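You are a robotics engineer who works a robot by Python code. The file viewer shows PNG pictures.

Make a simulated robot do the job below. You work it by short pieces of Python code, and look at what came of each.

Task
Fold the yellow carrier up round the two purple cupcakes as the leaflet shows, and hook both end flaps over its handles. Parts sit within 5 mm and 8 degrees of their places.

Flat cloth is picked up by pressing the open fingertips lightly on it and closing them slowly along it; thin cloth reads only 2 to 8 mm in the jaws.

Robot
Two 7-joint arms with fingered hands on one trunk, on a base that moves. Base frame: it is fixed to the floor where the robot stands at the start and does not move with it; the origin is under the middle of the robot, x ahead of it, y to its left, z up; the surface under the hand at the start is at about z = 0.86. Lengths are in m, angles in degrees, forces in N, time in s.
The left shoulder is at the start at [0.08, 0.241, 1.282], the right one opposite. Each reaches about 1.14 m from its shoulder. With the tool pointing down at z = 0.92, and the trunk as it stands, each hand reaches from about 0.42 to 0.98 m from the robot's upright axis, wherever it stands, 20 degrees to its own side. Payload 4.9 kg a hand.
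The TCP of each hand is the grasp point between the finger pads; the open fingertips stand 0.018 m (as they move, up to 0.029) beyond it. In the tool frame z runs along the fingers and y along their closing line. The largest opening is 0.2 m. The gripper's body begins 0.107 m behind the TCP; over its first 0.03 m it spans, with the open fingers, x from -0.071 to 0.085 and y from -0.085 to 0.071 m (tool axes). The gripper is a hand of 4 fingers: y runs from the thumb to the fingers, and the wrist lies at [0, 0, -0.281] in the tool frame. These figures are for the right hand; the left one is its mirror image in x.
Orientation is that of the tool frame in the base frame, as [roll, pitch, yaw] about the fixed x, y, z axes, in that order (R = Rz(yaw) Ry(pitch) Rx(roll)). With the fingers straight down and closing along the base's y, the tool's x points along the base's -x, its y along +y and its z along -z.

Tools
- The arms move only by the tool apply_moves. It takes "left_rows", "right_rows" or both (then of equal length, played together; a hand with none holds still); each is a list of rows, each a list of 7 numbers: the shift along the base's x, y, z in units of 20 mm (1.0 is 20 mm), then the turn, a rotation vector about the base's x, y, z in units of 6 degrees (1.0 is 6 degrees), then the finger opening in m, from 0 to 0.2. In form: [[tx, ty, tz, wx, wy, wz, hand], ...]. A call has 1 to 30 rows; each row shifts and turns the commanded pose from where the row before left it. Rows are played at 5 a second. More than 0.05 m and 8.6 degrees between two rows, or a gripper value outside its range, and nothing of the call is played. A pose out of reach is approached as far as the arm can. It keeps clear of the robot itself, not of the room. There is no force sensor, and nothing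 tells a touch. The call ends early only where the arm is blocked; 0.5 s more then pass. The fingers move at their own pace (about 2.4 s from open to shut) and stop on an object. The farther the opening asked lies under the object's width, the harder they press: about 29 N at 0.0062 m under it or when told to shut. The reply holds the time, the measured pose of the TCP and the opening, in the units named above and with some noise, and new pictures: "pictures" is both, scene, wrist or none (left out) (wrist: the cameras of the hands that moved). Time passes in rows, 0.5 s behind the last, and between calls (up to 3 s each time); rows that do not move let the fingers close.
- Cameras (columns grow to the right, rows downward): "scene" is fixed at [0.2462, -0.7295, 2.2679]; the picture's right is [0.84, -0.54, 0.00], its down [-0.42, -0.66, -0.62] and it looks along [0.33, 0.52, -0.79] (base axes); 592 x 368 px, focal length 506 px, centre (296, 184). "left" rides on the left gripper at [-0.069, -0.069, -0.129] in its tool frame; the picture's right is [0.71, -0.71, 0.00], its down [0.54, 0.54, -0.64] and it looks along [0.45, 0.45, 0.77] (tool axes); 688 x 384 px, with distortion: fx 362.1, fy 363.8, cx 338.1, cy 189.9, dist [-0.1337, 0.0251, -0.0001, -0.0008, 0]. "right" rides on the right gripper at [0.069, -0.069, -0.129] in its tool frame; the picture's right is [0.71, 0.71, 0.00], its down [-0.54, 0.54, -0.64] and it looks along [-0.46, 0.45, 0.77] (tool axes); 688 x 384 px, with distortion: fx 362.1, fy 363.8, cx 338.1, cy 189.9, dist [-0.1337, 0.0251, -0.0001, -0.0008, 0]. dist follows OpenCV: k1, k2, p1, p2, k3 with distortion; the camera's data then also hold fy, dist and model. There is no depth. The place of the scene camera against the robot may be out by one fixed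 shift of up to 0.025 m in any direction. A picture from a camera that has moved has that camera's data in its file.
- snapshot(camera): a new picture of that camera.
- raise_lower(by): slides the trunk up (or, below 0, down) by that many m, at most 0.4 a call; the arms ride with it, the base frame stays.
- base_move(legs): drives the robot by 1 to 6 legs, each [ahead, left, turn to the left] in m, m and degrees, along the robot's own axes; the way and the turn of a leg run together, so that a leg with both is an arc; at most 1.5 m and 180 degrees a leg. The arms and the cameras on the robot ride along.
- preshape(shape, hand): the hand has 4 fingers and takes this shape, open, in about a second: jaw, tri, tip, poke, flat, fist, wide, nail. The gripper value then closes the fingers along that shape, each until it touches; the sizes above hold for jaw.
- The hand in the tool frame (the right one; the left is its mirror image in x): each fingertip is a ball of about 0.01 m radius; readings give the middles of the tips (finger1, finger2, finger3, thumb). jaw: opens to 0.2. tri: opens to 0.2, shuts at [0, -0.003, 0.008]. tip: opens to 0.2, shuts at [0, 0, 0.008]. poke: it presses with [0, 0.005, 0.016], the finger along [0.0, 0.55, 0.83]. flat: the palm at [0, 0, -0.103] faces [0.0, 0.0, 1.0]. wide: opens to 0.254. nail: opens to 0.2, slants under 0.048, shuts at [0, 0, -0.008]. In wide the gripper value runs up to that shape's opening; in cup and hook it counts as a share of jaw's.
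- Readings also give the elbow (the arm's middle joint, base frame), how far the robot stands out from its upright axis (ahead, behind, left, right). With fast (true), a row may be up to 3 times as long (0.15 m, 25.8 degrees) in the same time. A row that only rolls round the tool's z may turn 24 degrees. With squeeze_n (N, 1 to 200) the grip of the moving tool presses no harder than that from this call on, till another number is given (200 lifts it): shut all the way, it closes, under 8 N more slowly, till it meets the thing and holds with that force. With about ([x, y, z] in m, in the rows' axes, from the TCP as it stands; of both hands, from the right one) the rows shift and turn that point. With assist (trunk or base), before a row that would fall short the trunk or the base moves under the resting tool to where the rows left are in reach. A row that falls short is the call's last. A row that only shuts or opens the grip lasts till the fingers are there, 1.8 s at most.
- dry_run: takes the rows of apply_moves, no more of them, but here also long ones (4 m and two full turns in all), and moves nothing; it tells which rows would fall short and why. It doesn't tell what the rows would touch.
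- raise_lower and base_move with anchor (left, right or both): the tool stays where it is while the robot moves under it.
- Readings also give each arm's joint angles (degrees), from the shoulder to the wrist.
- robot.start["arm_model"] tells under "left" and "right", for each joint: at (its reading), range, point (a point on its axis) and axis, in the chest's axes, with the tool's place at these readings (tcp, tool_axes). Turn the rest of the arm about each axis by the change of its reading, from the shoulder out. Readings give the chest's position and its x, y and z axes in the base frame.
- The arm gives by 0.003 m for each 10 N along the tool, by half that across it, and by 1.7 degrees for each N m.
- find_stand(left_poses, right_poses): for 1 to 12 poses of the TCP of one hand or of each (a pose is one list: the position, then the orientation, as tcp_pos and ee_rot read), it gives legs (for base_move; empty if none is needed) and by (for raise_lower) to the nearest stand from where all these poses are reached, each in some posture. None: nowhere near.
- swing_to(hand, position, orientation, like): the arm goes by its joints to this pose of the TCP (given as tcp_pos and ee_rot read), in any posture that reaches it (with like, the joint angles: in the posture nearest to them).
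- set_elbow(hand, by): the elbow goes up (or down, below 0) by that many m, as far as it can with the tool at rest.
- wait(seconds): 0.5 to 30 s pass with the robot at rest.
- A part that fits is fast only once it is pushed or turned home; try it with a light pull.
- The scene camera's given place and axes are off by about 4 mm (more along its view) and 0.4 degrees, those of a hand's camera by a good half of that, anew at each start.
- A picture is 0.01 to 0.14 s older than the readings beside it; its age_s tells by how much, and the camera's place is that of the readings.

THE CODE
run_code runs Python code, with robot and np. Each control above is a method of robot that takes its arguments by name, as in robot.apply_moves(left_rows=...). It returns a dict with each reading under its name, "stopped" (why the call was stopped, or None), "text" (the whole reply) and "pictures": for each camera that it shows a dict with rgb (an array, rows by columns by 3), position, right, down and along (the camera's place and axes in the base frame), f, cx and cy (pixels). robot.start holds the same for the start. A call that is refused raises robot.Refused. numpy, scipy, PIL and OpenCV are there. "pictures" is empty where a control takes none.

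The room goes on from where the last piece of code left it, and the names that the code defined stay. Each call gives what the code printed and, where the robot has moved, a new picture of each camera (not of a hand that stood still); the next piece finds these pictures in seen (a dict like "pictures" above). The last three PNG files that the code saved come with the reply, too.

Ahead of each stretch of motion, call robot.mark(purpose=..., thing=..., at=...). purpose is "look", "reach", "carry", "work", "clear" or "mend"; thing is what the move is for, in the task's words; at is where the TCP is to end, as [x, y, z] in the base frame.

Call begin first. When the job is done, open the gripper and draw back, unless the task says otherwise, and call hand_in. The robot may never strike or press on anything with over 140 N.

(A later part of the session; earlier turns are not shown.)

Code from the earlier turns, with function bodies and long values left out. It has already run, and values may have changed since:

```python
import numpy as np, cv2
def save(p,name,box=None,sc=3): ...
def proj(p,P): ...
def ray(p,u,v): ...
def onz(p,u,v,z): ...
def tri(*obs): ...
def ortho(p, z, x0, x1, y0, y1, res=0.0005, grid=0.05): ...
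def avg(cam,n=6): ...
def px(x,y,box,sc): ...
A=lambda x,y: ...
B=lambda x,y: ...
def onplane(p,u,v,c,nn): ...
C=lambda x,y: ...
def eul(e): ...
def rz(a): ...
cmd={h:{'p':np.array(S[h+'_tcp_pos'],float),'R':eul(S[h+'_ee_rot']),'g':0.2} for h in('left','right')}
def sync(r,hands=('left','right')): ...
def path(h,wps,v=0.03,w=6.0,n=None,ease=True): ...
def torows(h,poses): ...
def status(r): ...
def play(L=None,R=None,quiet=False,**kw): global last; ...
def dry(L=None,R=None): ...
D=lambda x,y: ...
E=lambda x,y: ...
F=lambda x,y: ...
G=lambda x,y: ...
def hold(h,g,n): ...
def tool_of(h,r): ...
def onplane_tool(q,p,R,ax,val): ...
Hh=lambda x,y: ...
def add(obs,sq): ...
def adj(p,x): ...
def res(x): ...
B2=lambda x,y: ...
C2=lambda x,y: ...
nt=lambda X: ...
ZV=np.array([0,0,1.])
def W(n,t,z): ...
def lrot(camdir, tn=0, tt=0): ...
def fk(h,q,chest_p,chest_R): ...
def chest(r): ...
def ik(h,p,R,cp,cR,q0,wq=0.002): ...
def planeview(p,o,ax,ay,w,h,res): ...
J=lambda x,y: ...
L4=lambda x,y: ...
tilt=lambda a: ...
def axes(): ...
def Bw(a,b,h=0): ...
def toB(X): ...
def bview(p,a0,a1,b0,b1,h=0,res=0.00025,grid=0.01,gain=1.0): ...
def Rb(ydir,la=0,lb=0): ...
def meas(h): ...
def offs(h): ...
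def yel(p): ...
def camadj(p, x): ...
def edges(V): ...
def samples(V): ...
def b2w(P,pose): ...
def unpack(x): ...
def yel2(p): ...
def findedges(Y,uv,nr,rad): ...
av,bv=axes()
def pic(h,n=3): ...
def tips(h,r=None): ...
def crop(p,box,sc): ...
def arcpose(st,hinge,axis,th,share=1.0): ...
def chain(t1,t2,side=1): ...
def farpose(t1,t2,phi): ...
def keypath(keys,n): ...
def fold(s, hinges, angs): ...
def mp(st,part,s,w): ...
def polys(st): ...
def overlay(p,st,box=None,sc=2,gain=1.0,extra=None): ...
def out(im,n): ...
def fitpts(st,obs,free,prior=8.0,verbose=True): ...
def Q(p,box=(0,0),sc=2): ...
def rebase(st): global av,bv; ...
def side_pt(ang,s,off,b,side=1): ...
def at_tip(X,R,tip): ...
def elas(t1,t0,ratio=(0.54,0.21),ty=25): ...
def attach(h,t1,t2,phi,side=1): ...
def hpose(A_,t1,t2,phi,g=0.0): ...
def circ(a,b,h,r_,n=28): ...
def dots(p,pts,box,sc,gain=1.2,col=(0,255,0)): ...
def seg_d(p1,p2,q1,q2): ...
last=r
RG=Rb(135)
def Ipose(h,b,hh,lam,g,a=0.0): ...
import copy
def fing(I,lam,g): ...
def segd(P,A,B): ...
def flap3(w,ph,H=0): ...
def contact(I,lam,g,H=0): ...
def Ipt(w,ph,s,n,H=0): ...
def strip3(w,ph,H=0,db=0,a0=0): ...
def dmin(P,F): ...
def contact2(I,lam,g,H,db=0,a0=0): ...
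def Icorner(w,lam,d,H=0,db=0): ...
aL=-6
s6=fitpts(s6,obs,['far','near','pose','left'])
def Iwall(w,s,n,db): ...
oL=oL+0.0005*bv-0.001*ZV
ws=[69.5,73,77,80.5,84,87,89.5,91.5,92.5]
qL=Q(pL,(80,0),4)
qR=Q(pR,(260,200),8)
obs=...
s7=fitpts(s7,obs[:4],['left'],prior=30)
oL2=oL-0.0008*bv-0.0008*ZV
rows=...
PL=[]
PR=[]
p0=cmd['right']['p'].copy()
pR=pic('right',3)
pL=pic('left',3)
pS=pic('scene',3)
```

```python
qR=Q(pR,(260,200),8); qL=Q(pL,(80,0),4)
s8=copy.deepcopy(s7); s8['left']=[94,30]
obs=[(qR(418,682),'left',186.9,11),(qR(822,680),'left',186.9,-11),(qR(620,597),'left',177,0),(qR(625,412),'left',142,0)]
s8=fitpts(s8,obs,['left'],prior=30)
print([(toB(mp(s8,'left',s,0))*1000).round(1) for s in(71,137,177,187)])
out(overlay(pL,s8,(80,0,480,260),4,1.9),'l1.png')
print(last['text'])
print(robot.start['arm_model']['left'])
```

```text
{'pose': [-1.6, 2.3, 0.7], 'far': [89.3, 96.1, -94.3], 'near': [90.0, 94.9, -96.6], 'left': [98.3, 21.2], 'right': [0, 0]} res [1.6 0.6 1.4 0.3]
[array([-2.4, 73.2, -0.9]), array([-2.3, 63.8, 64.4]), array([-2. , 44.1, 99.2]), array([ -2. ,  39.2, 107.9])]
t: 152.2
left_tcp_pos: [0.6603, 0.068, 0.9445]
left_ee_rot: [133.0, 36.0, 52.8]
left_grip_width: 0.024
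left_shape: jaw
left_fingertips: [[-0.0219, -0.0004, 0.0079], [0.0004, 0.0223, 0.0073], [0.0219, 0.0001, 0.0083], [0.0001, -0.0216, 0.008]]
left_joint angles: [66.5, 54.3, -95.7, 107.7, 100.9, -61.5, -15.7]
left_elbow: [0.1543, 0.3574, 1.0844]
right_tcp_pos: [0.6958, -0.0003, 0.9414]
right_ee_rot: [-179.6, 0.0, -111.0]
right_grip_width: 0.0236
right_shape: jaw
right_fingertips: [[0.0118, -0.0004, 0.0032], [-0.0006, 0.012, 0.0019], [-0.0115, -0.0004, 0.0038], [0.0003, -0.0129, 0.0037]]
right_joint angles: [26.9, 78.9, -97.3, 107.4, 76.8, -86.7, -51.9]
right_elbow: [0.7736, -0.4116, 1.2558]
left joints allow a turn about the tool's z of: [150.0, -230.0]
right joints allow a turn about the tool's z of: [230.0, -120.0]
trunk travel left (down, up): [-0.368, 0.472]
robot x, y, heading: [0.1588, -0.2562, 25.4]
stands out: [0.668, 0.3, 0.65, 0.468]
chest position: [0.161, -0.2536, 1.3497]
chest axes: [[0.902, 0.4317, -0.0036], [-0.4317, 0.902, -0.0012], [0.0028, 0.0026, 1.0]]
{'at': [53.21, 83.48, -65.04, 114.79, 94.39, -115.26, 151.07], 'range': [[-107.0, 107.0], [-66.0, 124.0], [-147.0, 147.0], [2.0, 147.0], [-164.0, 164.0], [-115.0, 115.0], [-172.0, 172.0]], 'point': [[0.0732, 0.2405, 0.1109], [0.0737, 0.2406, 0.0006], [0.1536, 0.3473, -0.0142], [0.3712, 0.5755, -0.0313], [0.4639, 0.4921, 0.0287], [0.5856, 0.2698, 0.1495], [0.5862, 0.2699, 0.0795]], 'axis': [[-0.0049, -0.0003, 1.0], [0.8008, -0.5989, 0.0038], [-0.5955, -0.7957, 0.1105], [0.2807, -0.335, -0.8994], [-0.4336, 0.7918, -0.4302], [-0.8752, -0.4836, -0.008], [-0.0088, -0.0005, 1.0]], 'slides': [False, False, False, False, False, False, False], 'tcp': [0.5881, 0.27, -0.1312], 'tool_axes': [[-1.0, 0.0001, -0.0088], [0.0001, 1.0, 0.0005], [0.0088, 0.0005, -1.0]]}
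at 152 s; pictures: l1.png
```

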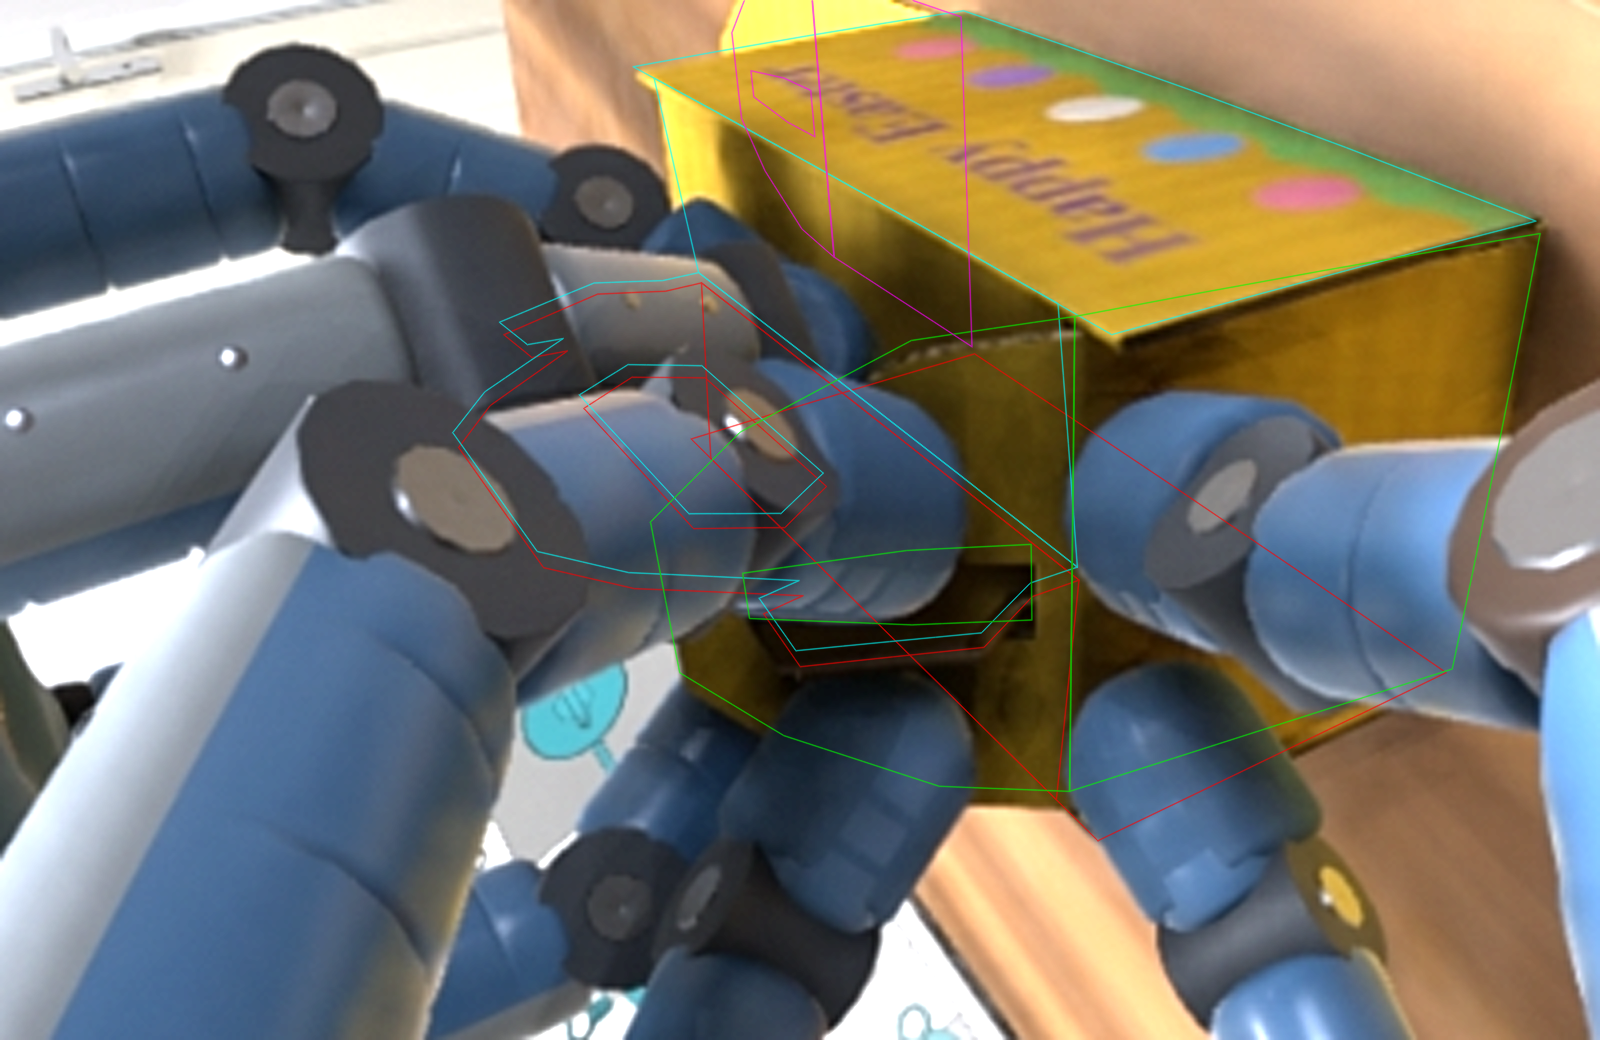

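```python
st=s8
p0=cmd['right']['p'].copy(); PL=[];PR=[]
for (b,hh,lam,g,up) in [(60.5,91,56,.024,1.5),(62,92,56,.024,3.5),(64.5,93,56,.024,5.2),(68,94.5,55.5,.024,6),(73,97,55,.024,6),(81,102,53.5,.028,6),(91,108,51.5,.033,6),(99,113,50,.038,6),(102,115,49.5,.042,6)]:
    q=Ipose('left',b,hh,lam,g,-4.8); PL.append((q[0]+oL2,q[1],g)); PR.append((p0+up/1000*ZV+up/6*(0.0012*av+0.0004*bv),RG,0.0))
robot.mark(purpose="clear",thing="left end flap: let it settle in the notch",at=PL[-1][0].tolist())
r=play(L=PL,R=PR,squeeze_n=20)
print(tips('right')*1000);print(tips('left')*1000)
pR=pic('right',3);pL=pic('left',3);pS=pic('scene',3)
out(np.clip(crop(pR,(260,200,420,340),8)*1.6,0,255).astype(np.uint8),'r2.png')
out(np.clip(crop(pL,(80,0,480,260),4)*1.7,0,255).astype(np.uint8),'l2.png')
```

```text
t 154.4 stopped None
left [0.6416, 0.1076, 0.9641] [140.1, 32.7, 56.4] g 0.0422 err mm [-0.2 -2.3 -2. ] deg [-0.3 -0.1 -0.3] J [67.6, 60.5, -94.6, 110.2, 100.5, -64.8, -12.0] elb [0.1442, 0.3824, 1.1272]
right [0.6963, -0.0002, 0.943] [179.9, -0.2, -111.1] g 0.0234 err mm [ 2.1  1.2 -0.9] deg [-0.2  0.2  0. ] J [27.0, 78.9, -97.0, 107.3, 77.1, -86.7, -52.1] elb [0.7714, -0.4116, 1.258]
[[-6.2675491  -7.1945715  77.23874545]
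 [-6.26440672 10.34326807 78.51709341]
 [11.61684449  9.42281316 76.15201038]
 [10.70111349 -7.90075584 76.67679029]]
[[-26.72561171 101.53881415 113.03887715]
 [ 16.69442938 102.02344459 112.91573153]
 [ 17.48921526 129.9573499   80.33037823]
 [-26.49170701 130.35752793  78.79143894]]
at 155 s; pictures: scene, left, r2.png, l2.png
```

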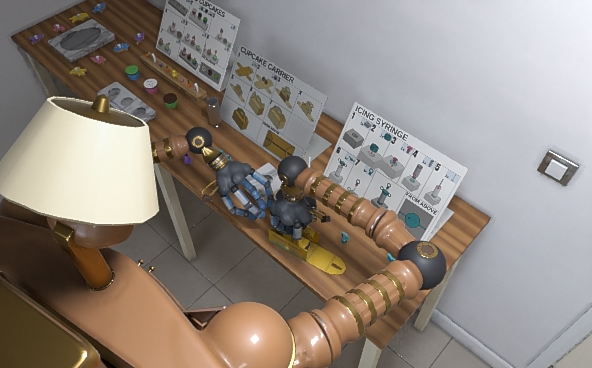

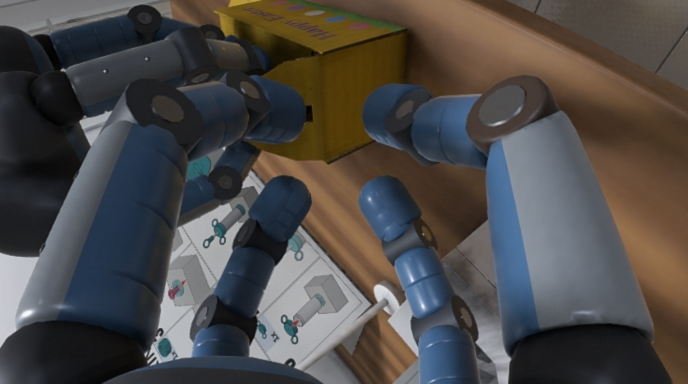

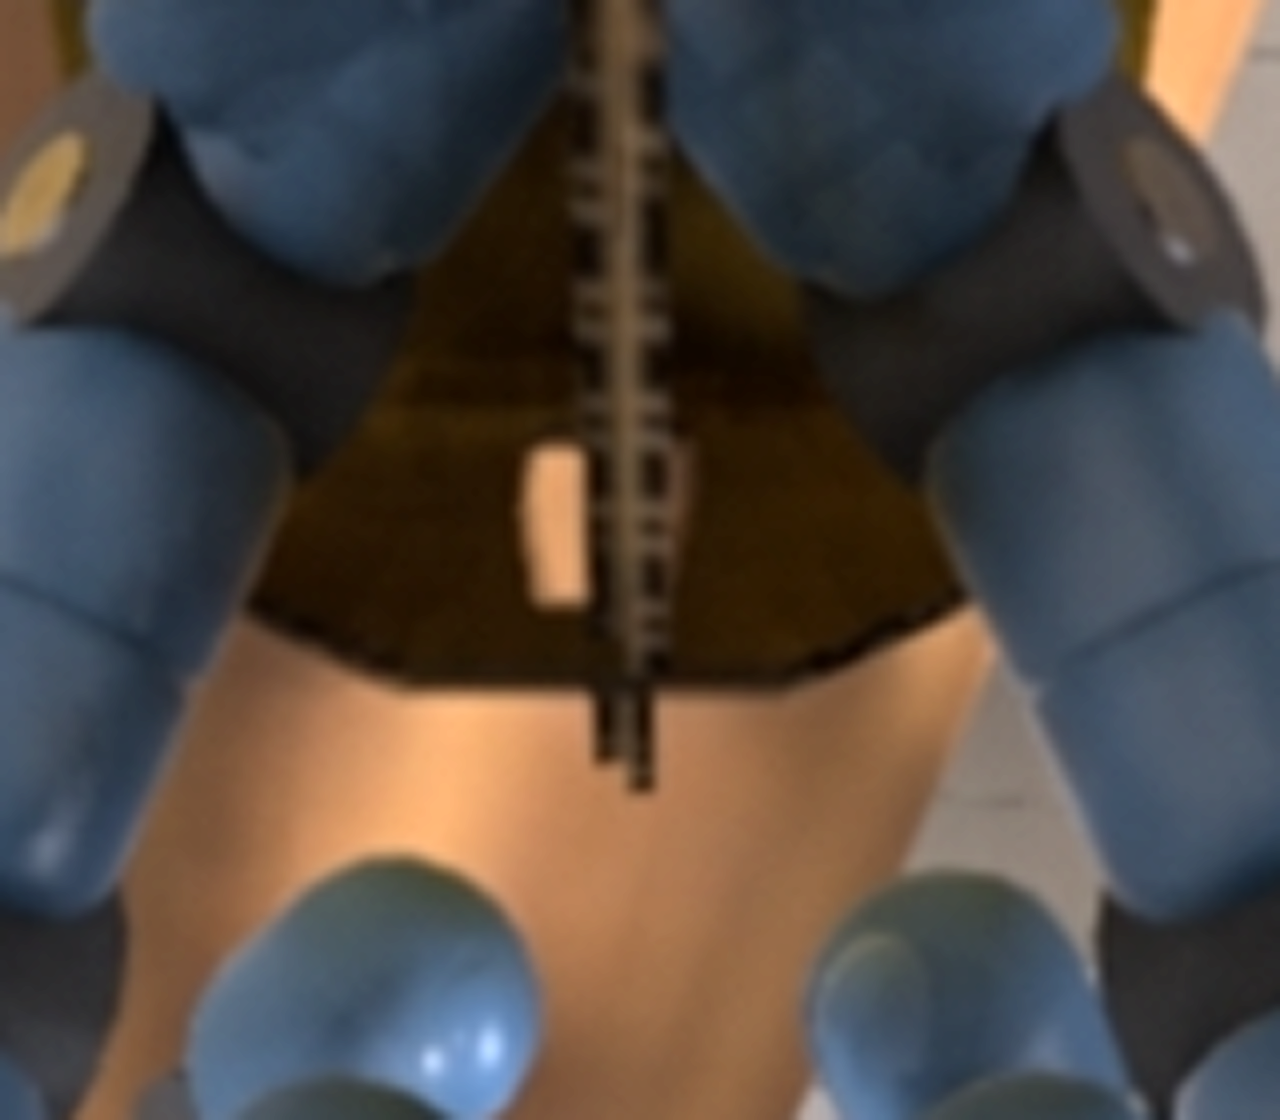

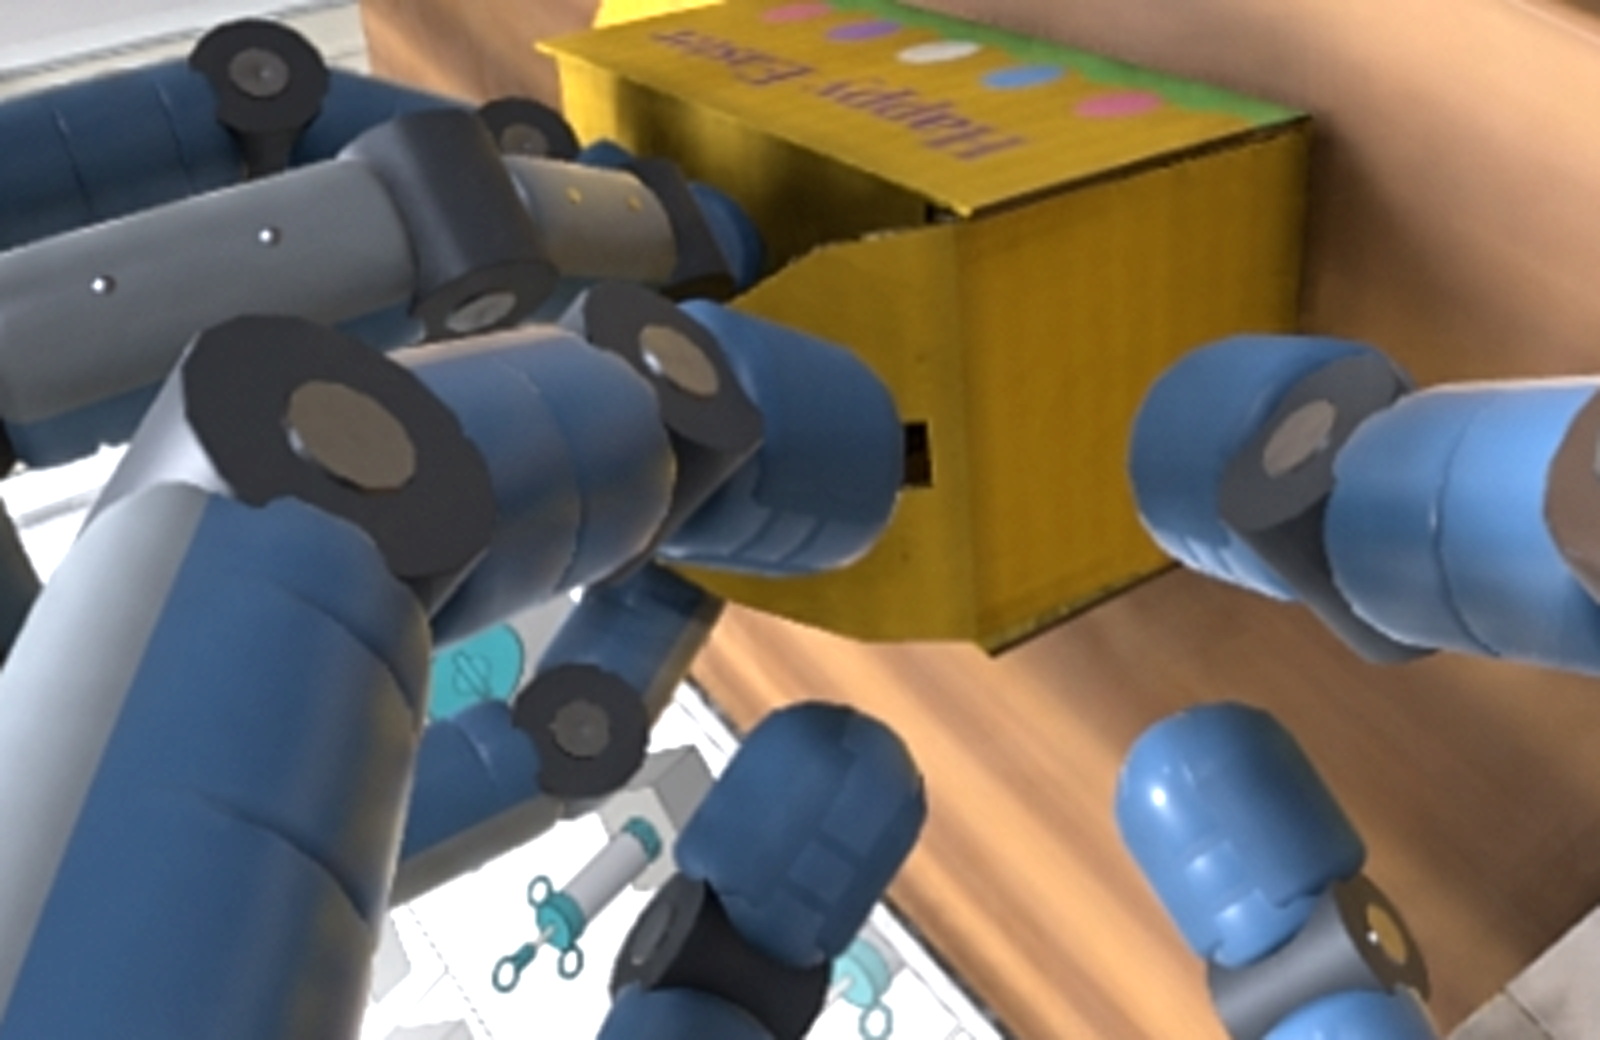

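```python
qR=Q(pR,(260,200),8); qL=Q(pL,(80,0),4); qR2=Q(pR,(0,0),2)
save(pR,'r1.png',sc=2)
s9=copy.deepcopy(s8); s9['left']=[92,30]
obs=[(qR(403,690),'left',186.9,11),(qR(790,688),'left',186.9,-11),(qR(595,607),'left',177,0),(qR(603,440),'left',142,0),
(qL(968,212),'near',102,70),(qL(537,46),'near',102,-70),(qL(1310,117),'near',35.5,70),(qL(993,655),'far',102,70),(qL(957,222),'left',137,-34.2),(qL(978,643),'left',137,34.2),(qL(928,423),'left',142,-5.5),(qL(930,487),'left',142,5.5),(qL(817,247),'left',154.9,-32.1),(qL(863,640),'left',154.9,32.1)]
s9=fitpts(s9,obs,['left','pose','near','far'],prior=10)
print([(toB(mp(s9,'left',s,0))*1000).round(1) for s in(71,137,177,187)])
out(overlay(pL,s9,(80,0,480,260),4,1.9),'l1.png')
def IposeR(b,hh,lam,g,a=0.0):
    r=0.010+g/2; R=Rb(45,0,-lam); t=np.array([r/2,r/2,0.008])
    return (Bw(a/1000,b/1000,hh/1000)-R.apply(t),R,g)
q=IposeR(-200,37,65,0.004)
print([(toB(q[0]+q[1].apply(t))*1000).round(1) for t in([.012,0,.008],[0,.012,.008],[-.012,0,.008],[0,-.012,.008],[0.069,-0.069,-0.129])])
cp,cR=chest(last)
for nm,h,p,R in[('R65','right',q[0],q[1]),('R50','right',)+IposeR(-60,90,56,0.024)[:2],('L225','left',Bw(0,0,0.085),Rb(225)),('L315','left',Bw(0,0,0.085),Rb(315)),('L225up','left',Bw(0,0,0.16),Rb(225))]:
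    s=ik(h,p,R,cp,cR,last[h+'_joint angles']); print(nm,s[0].round(0),round(s[1],4),round(s[2],1),(toB(s[3][3])*1000).round())
```

```text
{'pose': [3.2, -0.2, 0.5], 'far': [88.6, 96.1, -94.3], 'near': [89.9, 94.9, -96.6], 'left': [93.8, 25.5], 'right': [0, 0]} res [1.1 2.  1.3 2.7 1.2 0.1 1.8 1.1 1.8 3.3 3.2 2.6 3.5 2. ]
[array([ 2.5, 70.8, -0.9]), array([ 2.6, 66.4, 65. ]), array([ 2.8, 46.8, 99.8]), array([  2.8,  41.9, 108.5])]
[array([  -8.5, -200. ,   37. ]), array([   8.5, -200. ,   37. ]), array([   8.5, -207.2,   21.6]), array([  -8.5, -207.2,   21.6]), array([ -97.6, -327.8,   87.2])]
R65 [ 80.  46. -94.  94. 110. -74. -37.] 0.0 0.0 [-403. -559.  179.]
R50 [ 68.  51. -94. 109.  96. -63. -12.] 0.0 0.0 [-334. -552.  203.]
L225 [  25.   84. -101.  106.   81.  -81.  -55.] 0.0 0.0 [-108.  394.  438.]
L315 [ 26.  80. -98. 106.  78. -86.  35.] 0.0 0.0 [-114.  397.  406.]
L225up [ 26.  89. -95. 108.  87. -85. -54.] 0.0 0.0 [-107.  399.  477.]
at 155 s; pictures: r1.png, l1.png
```

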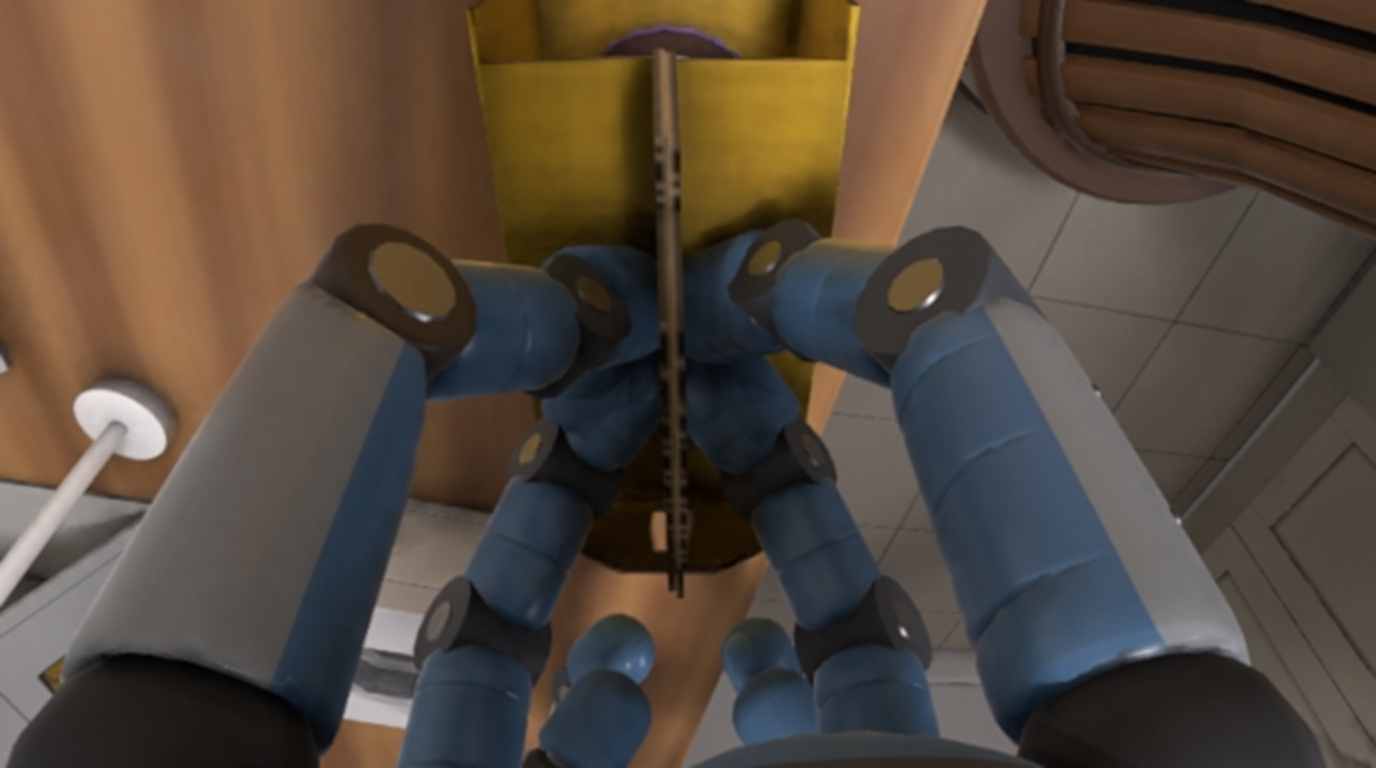

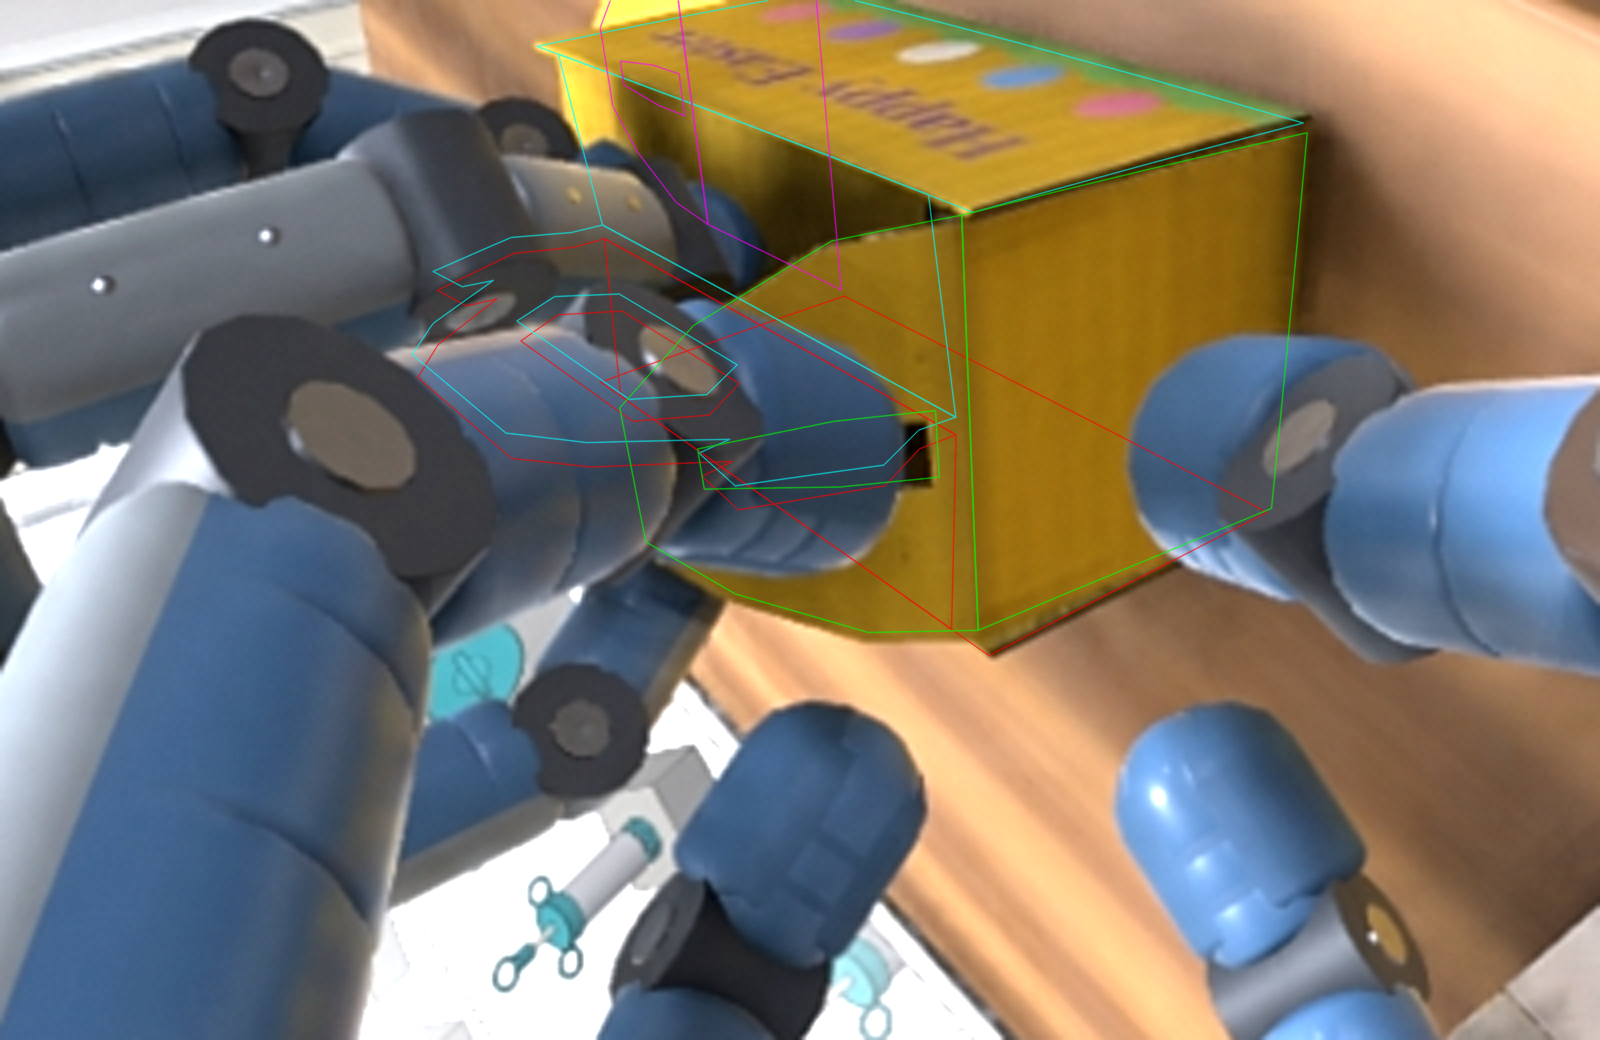

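```python
st=s9
p0=cmd['right']['p'].copy()
PR=[(p0,RG,0.04)]*3+[(p0+z/1000*ZV,RG,0.04) for z in(2,7,14,22,28,31)]
robot.mark(purpose="clear",thing="handles of the yellow carrier",at=PR[-1][0].tolist())
r=play(R=PR,squeeze_n=20)
print(tips('right')*1000)
pR=pic('right',3);pL=pic('left',3);pS=pic('scene',3)
out(np.clip(crop(pR,(220,0,460,320),4)*1.5,0,255).astype(np.uint8),'r2.png')
out(np.clip(crop(pL,(80,0,480,260),4)*1.7,0,255).astype(np.uint8),'l2.png')
```

```text
t 157.6 stopped None
left [0.6418, 0.1081, 0.964] [140.1, 32.7, 56.4] g 0.0424 err mm [-0.  -1.8 -2.1] deg [-0.3 -0.1 -0.3] J [67.6, 60.4, -94.6, 110.0, 100.5, -64.8, -12.2] elb [0.1442, 0.3824, 1.1272]
right [0.6965, -0.0012, 0.9741] [179.9, -0.2, -111.1] g 0.0399 err mm [ 2.3  0.2 -0.8] deg [-0.2  0.2  0. ] J [27.1, 81.0, -94.9, 108.3, 79.6, -88.2, -51.7] elb [0.7779, -0.4124, 1.2776]
[[-19.87348431 -20.99662322 102.80406327]
 [-19.94795358  22.3491063  102.85082983]
 [ 23.53439271  22.13943709 101.49009472]
 [ 22.69735709 -20.70880901 103.54610468]]
at 158 s; pictures: scene, right, r2.png, l2.png
```

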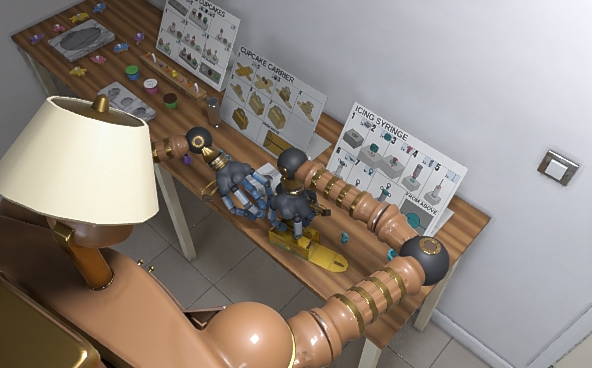

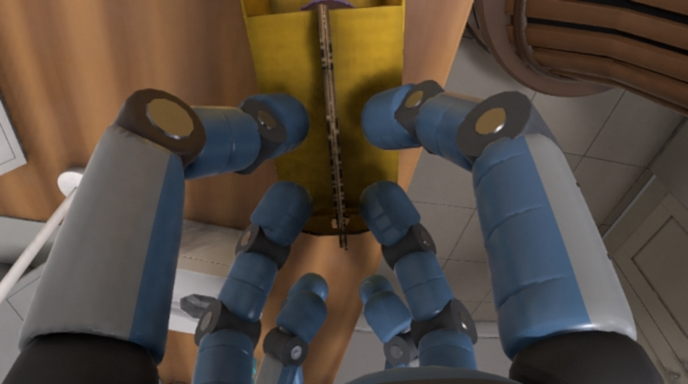

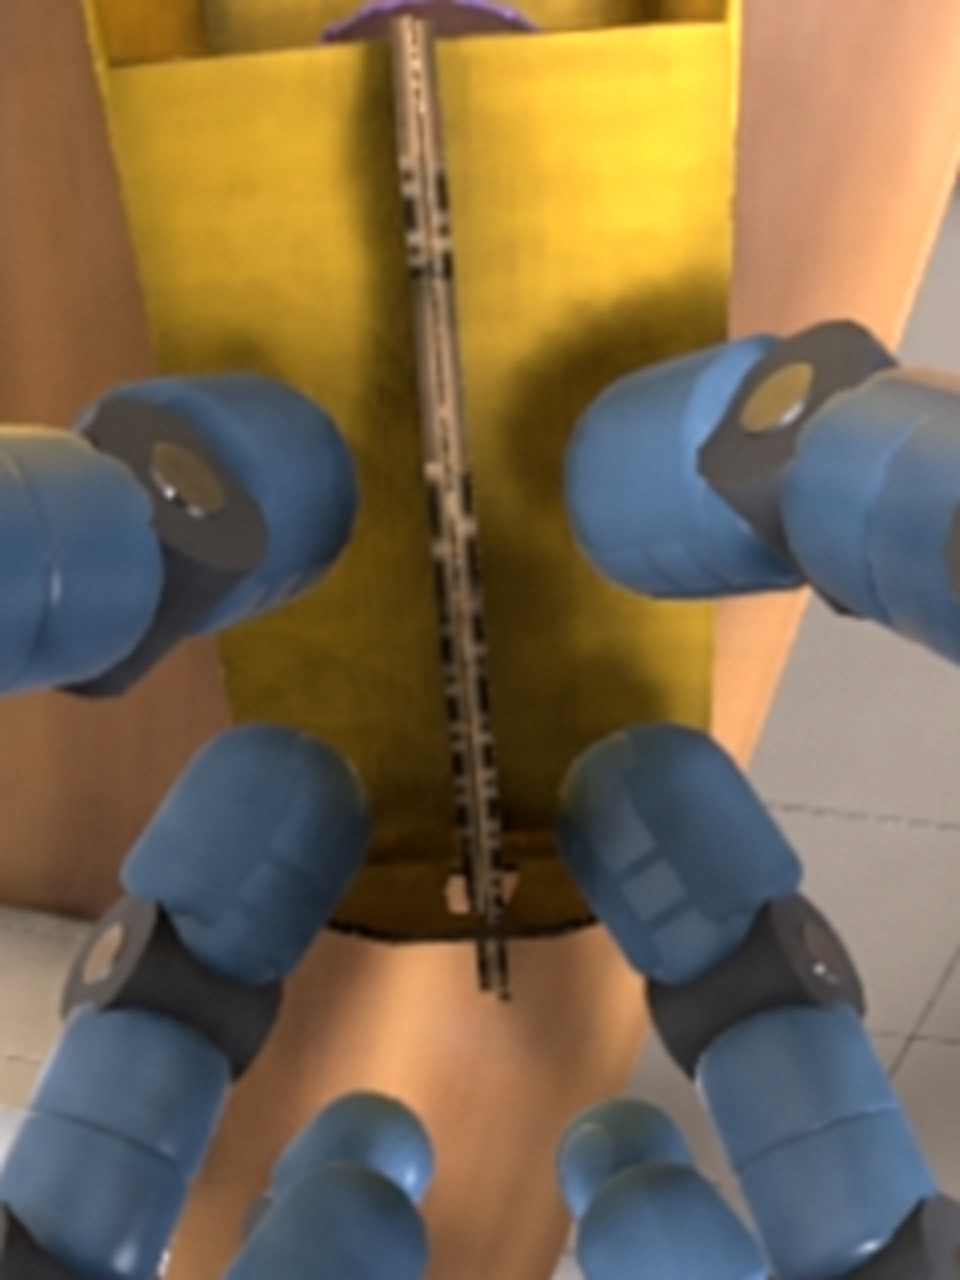

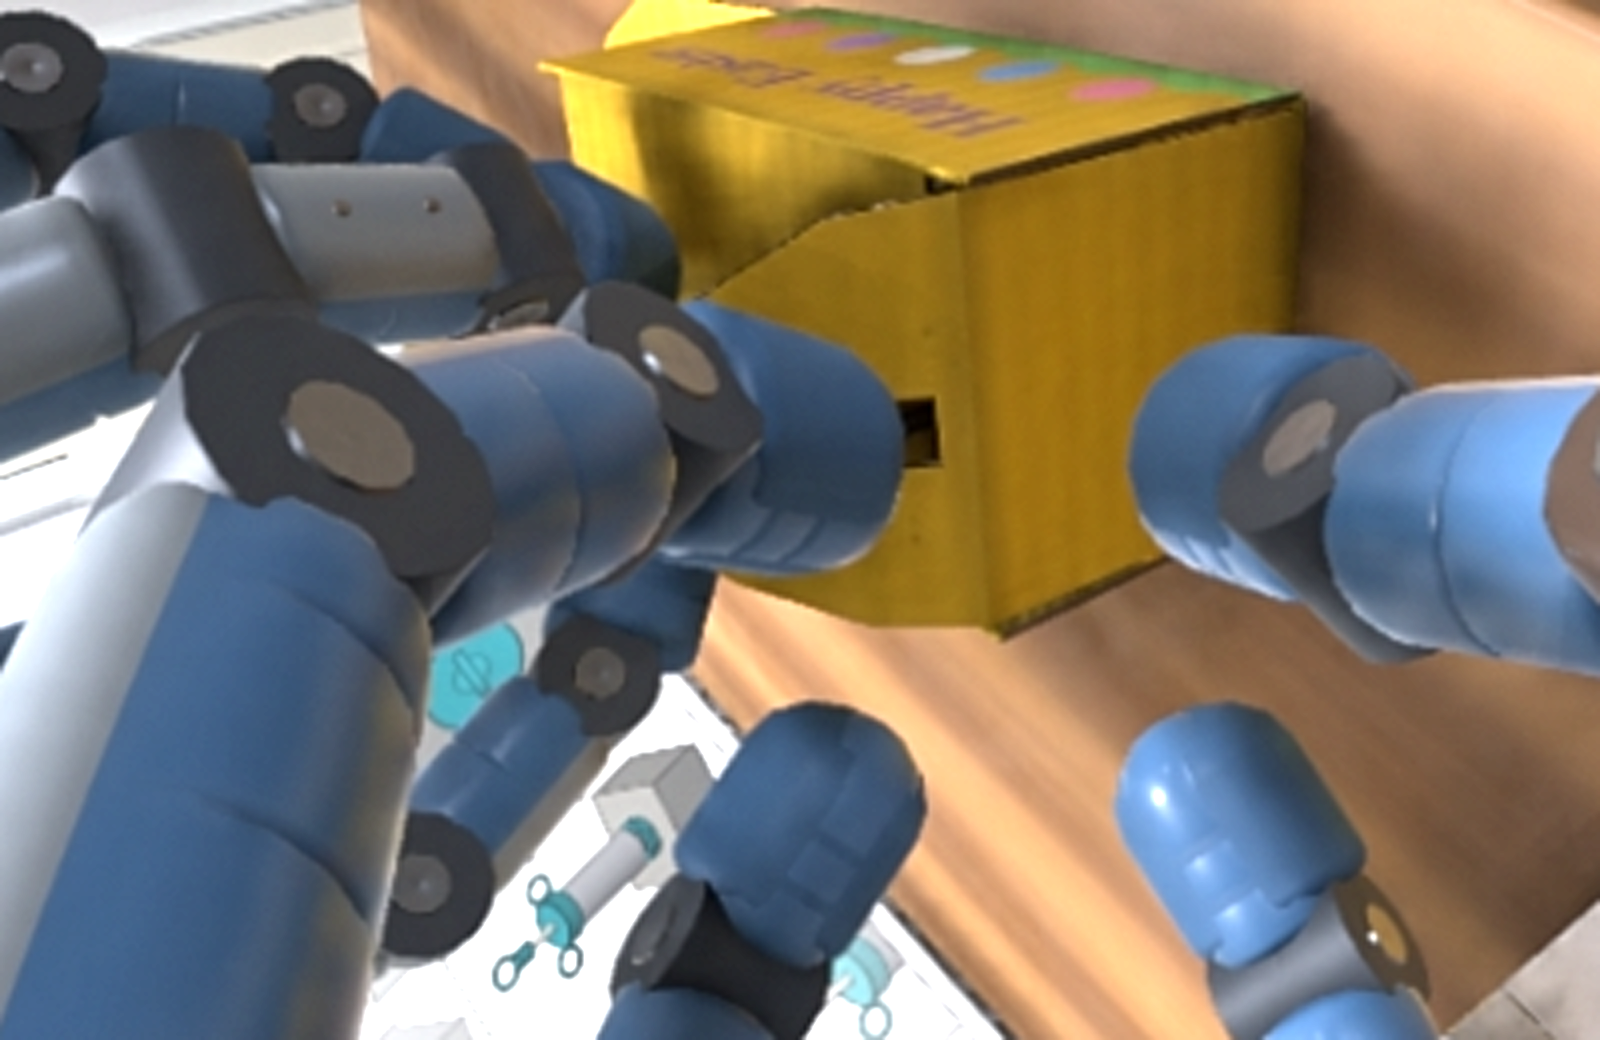

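```python
qR=Q(pR,(220,0),4); qL=Q(pL,(80,0),4)
s10=copy.deepcopy(s9); s10['pose']=[2,0,3]; s10['far']=[90,91,-91]; s10['near']=[90,91,-91]
obs=[(qL(965,180),'near',102,70),(qL(539,66),'near',102,-70),(qL(1304,95),'near',35.5,70),(qL(818,9),'near',35.5,-70),(qL(1003,638),'far',102,70),(qL(957,192),'left',137,-34.2),(qL(987,628),'left',137,34.2),(qL(935,399),'left',142,-5.5),(qL(940,465),'left',142,5.5),(qL(828,217),'left',154.9,-32.1),(qL(868,624),'left',154.9,32.1),
(qR(106,68),'far',102,-60),(qR(733,22),'near',102,-60),(qR(402,42),'far',137,-60),(qR(424,41),'near',137,-60),(qR(408,172),'far',174.5,-57.8),(qR(437,172),'near',174.5,-57.8),(qR(415,272),'far',173.4,-45.5),(qR(445,272),'near',173.4,-45.5),(qR(485,992),'far',174.5,57.8),(qR(505,998),'near',174.5,57.8),(qR(480,940),'left',186.9,0)]
s10=fitpts(s10,obs,['left','pose','near','far'],prior=10)
for sd in('far','near'): print(sd,[ (toB(mp(s10,sd,s,0))*1000).round(1) for s in(102,137,192.7)])
print([(toB(mp(s10,'left',s,0))*1000).round(1) for s in(71,137,177,187)])
out(overlay(pL,s10,(80,0,480,260),4,1.9),'l1.png')
out(overlay(pR,s10,(220,0,460,320),4,1.5),'r1.png')
out(overlay(pS,s10,(230,190,420,300),8,1.2),'s.png')
```

```text
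{'pose': [2.0, 1.1, 3.8], 'far': [89.6, 95.4, -93.9], 'near': [89.8, 93.2, -95.8], 'left': [92.2, 32.1], 'right': [0, 0]} res [1.7 1.3 2.7 1.3 2.6 0.4 0.7 1.2 0.6 1.  1.9 1.7 1.4 1.7 0.4 2.9 2.5 2.4
 3.1 0.2 0.2 0.3]
far [array([37.8,  3.4, 65.6]), array([ 3. ,  1.1, 62.5]), array([  2. ,   1. , 118.2])]
near [array([-33.6,  -1.3,  65.6]), array([ 1.3,  1. , 63.7]), array([ -1.4,   0.8, 119.4])]
[array([-2.7, 71.9, -0.9]), array([-2.5, 69.4, 65.1]), array([-1. , 46.9, 98.1]), array([ -0.7,  41.3, 106.3])]
at 158 s; pictures: l1.png, r1.png, s.png
```

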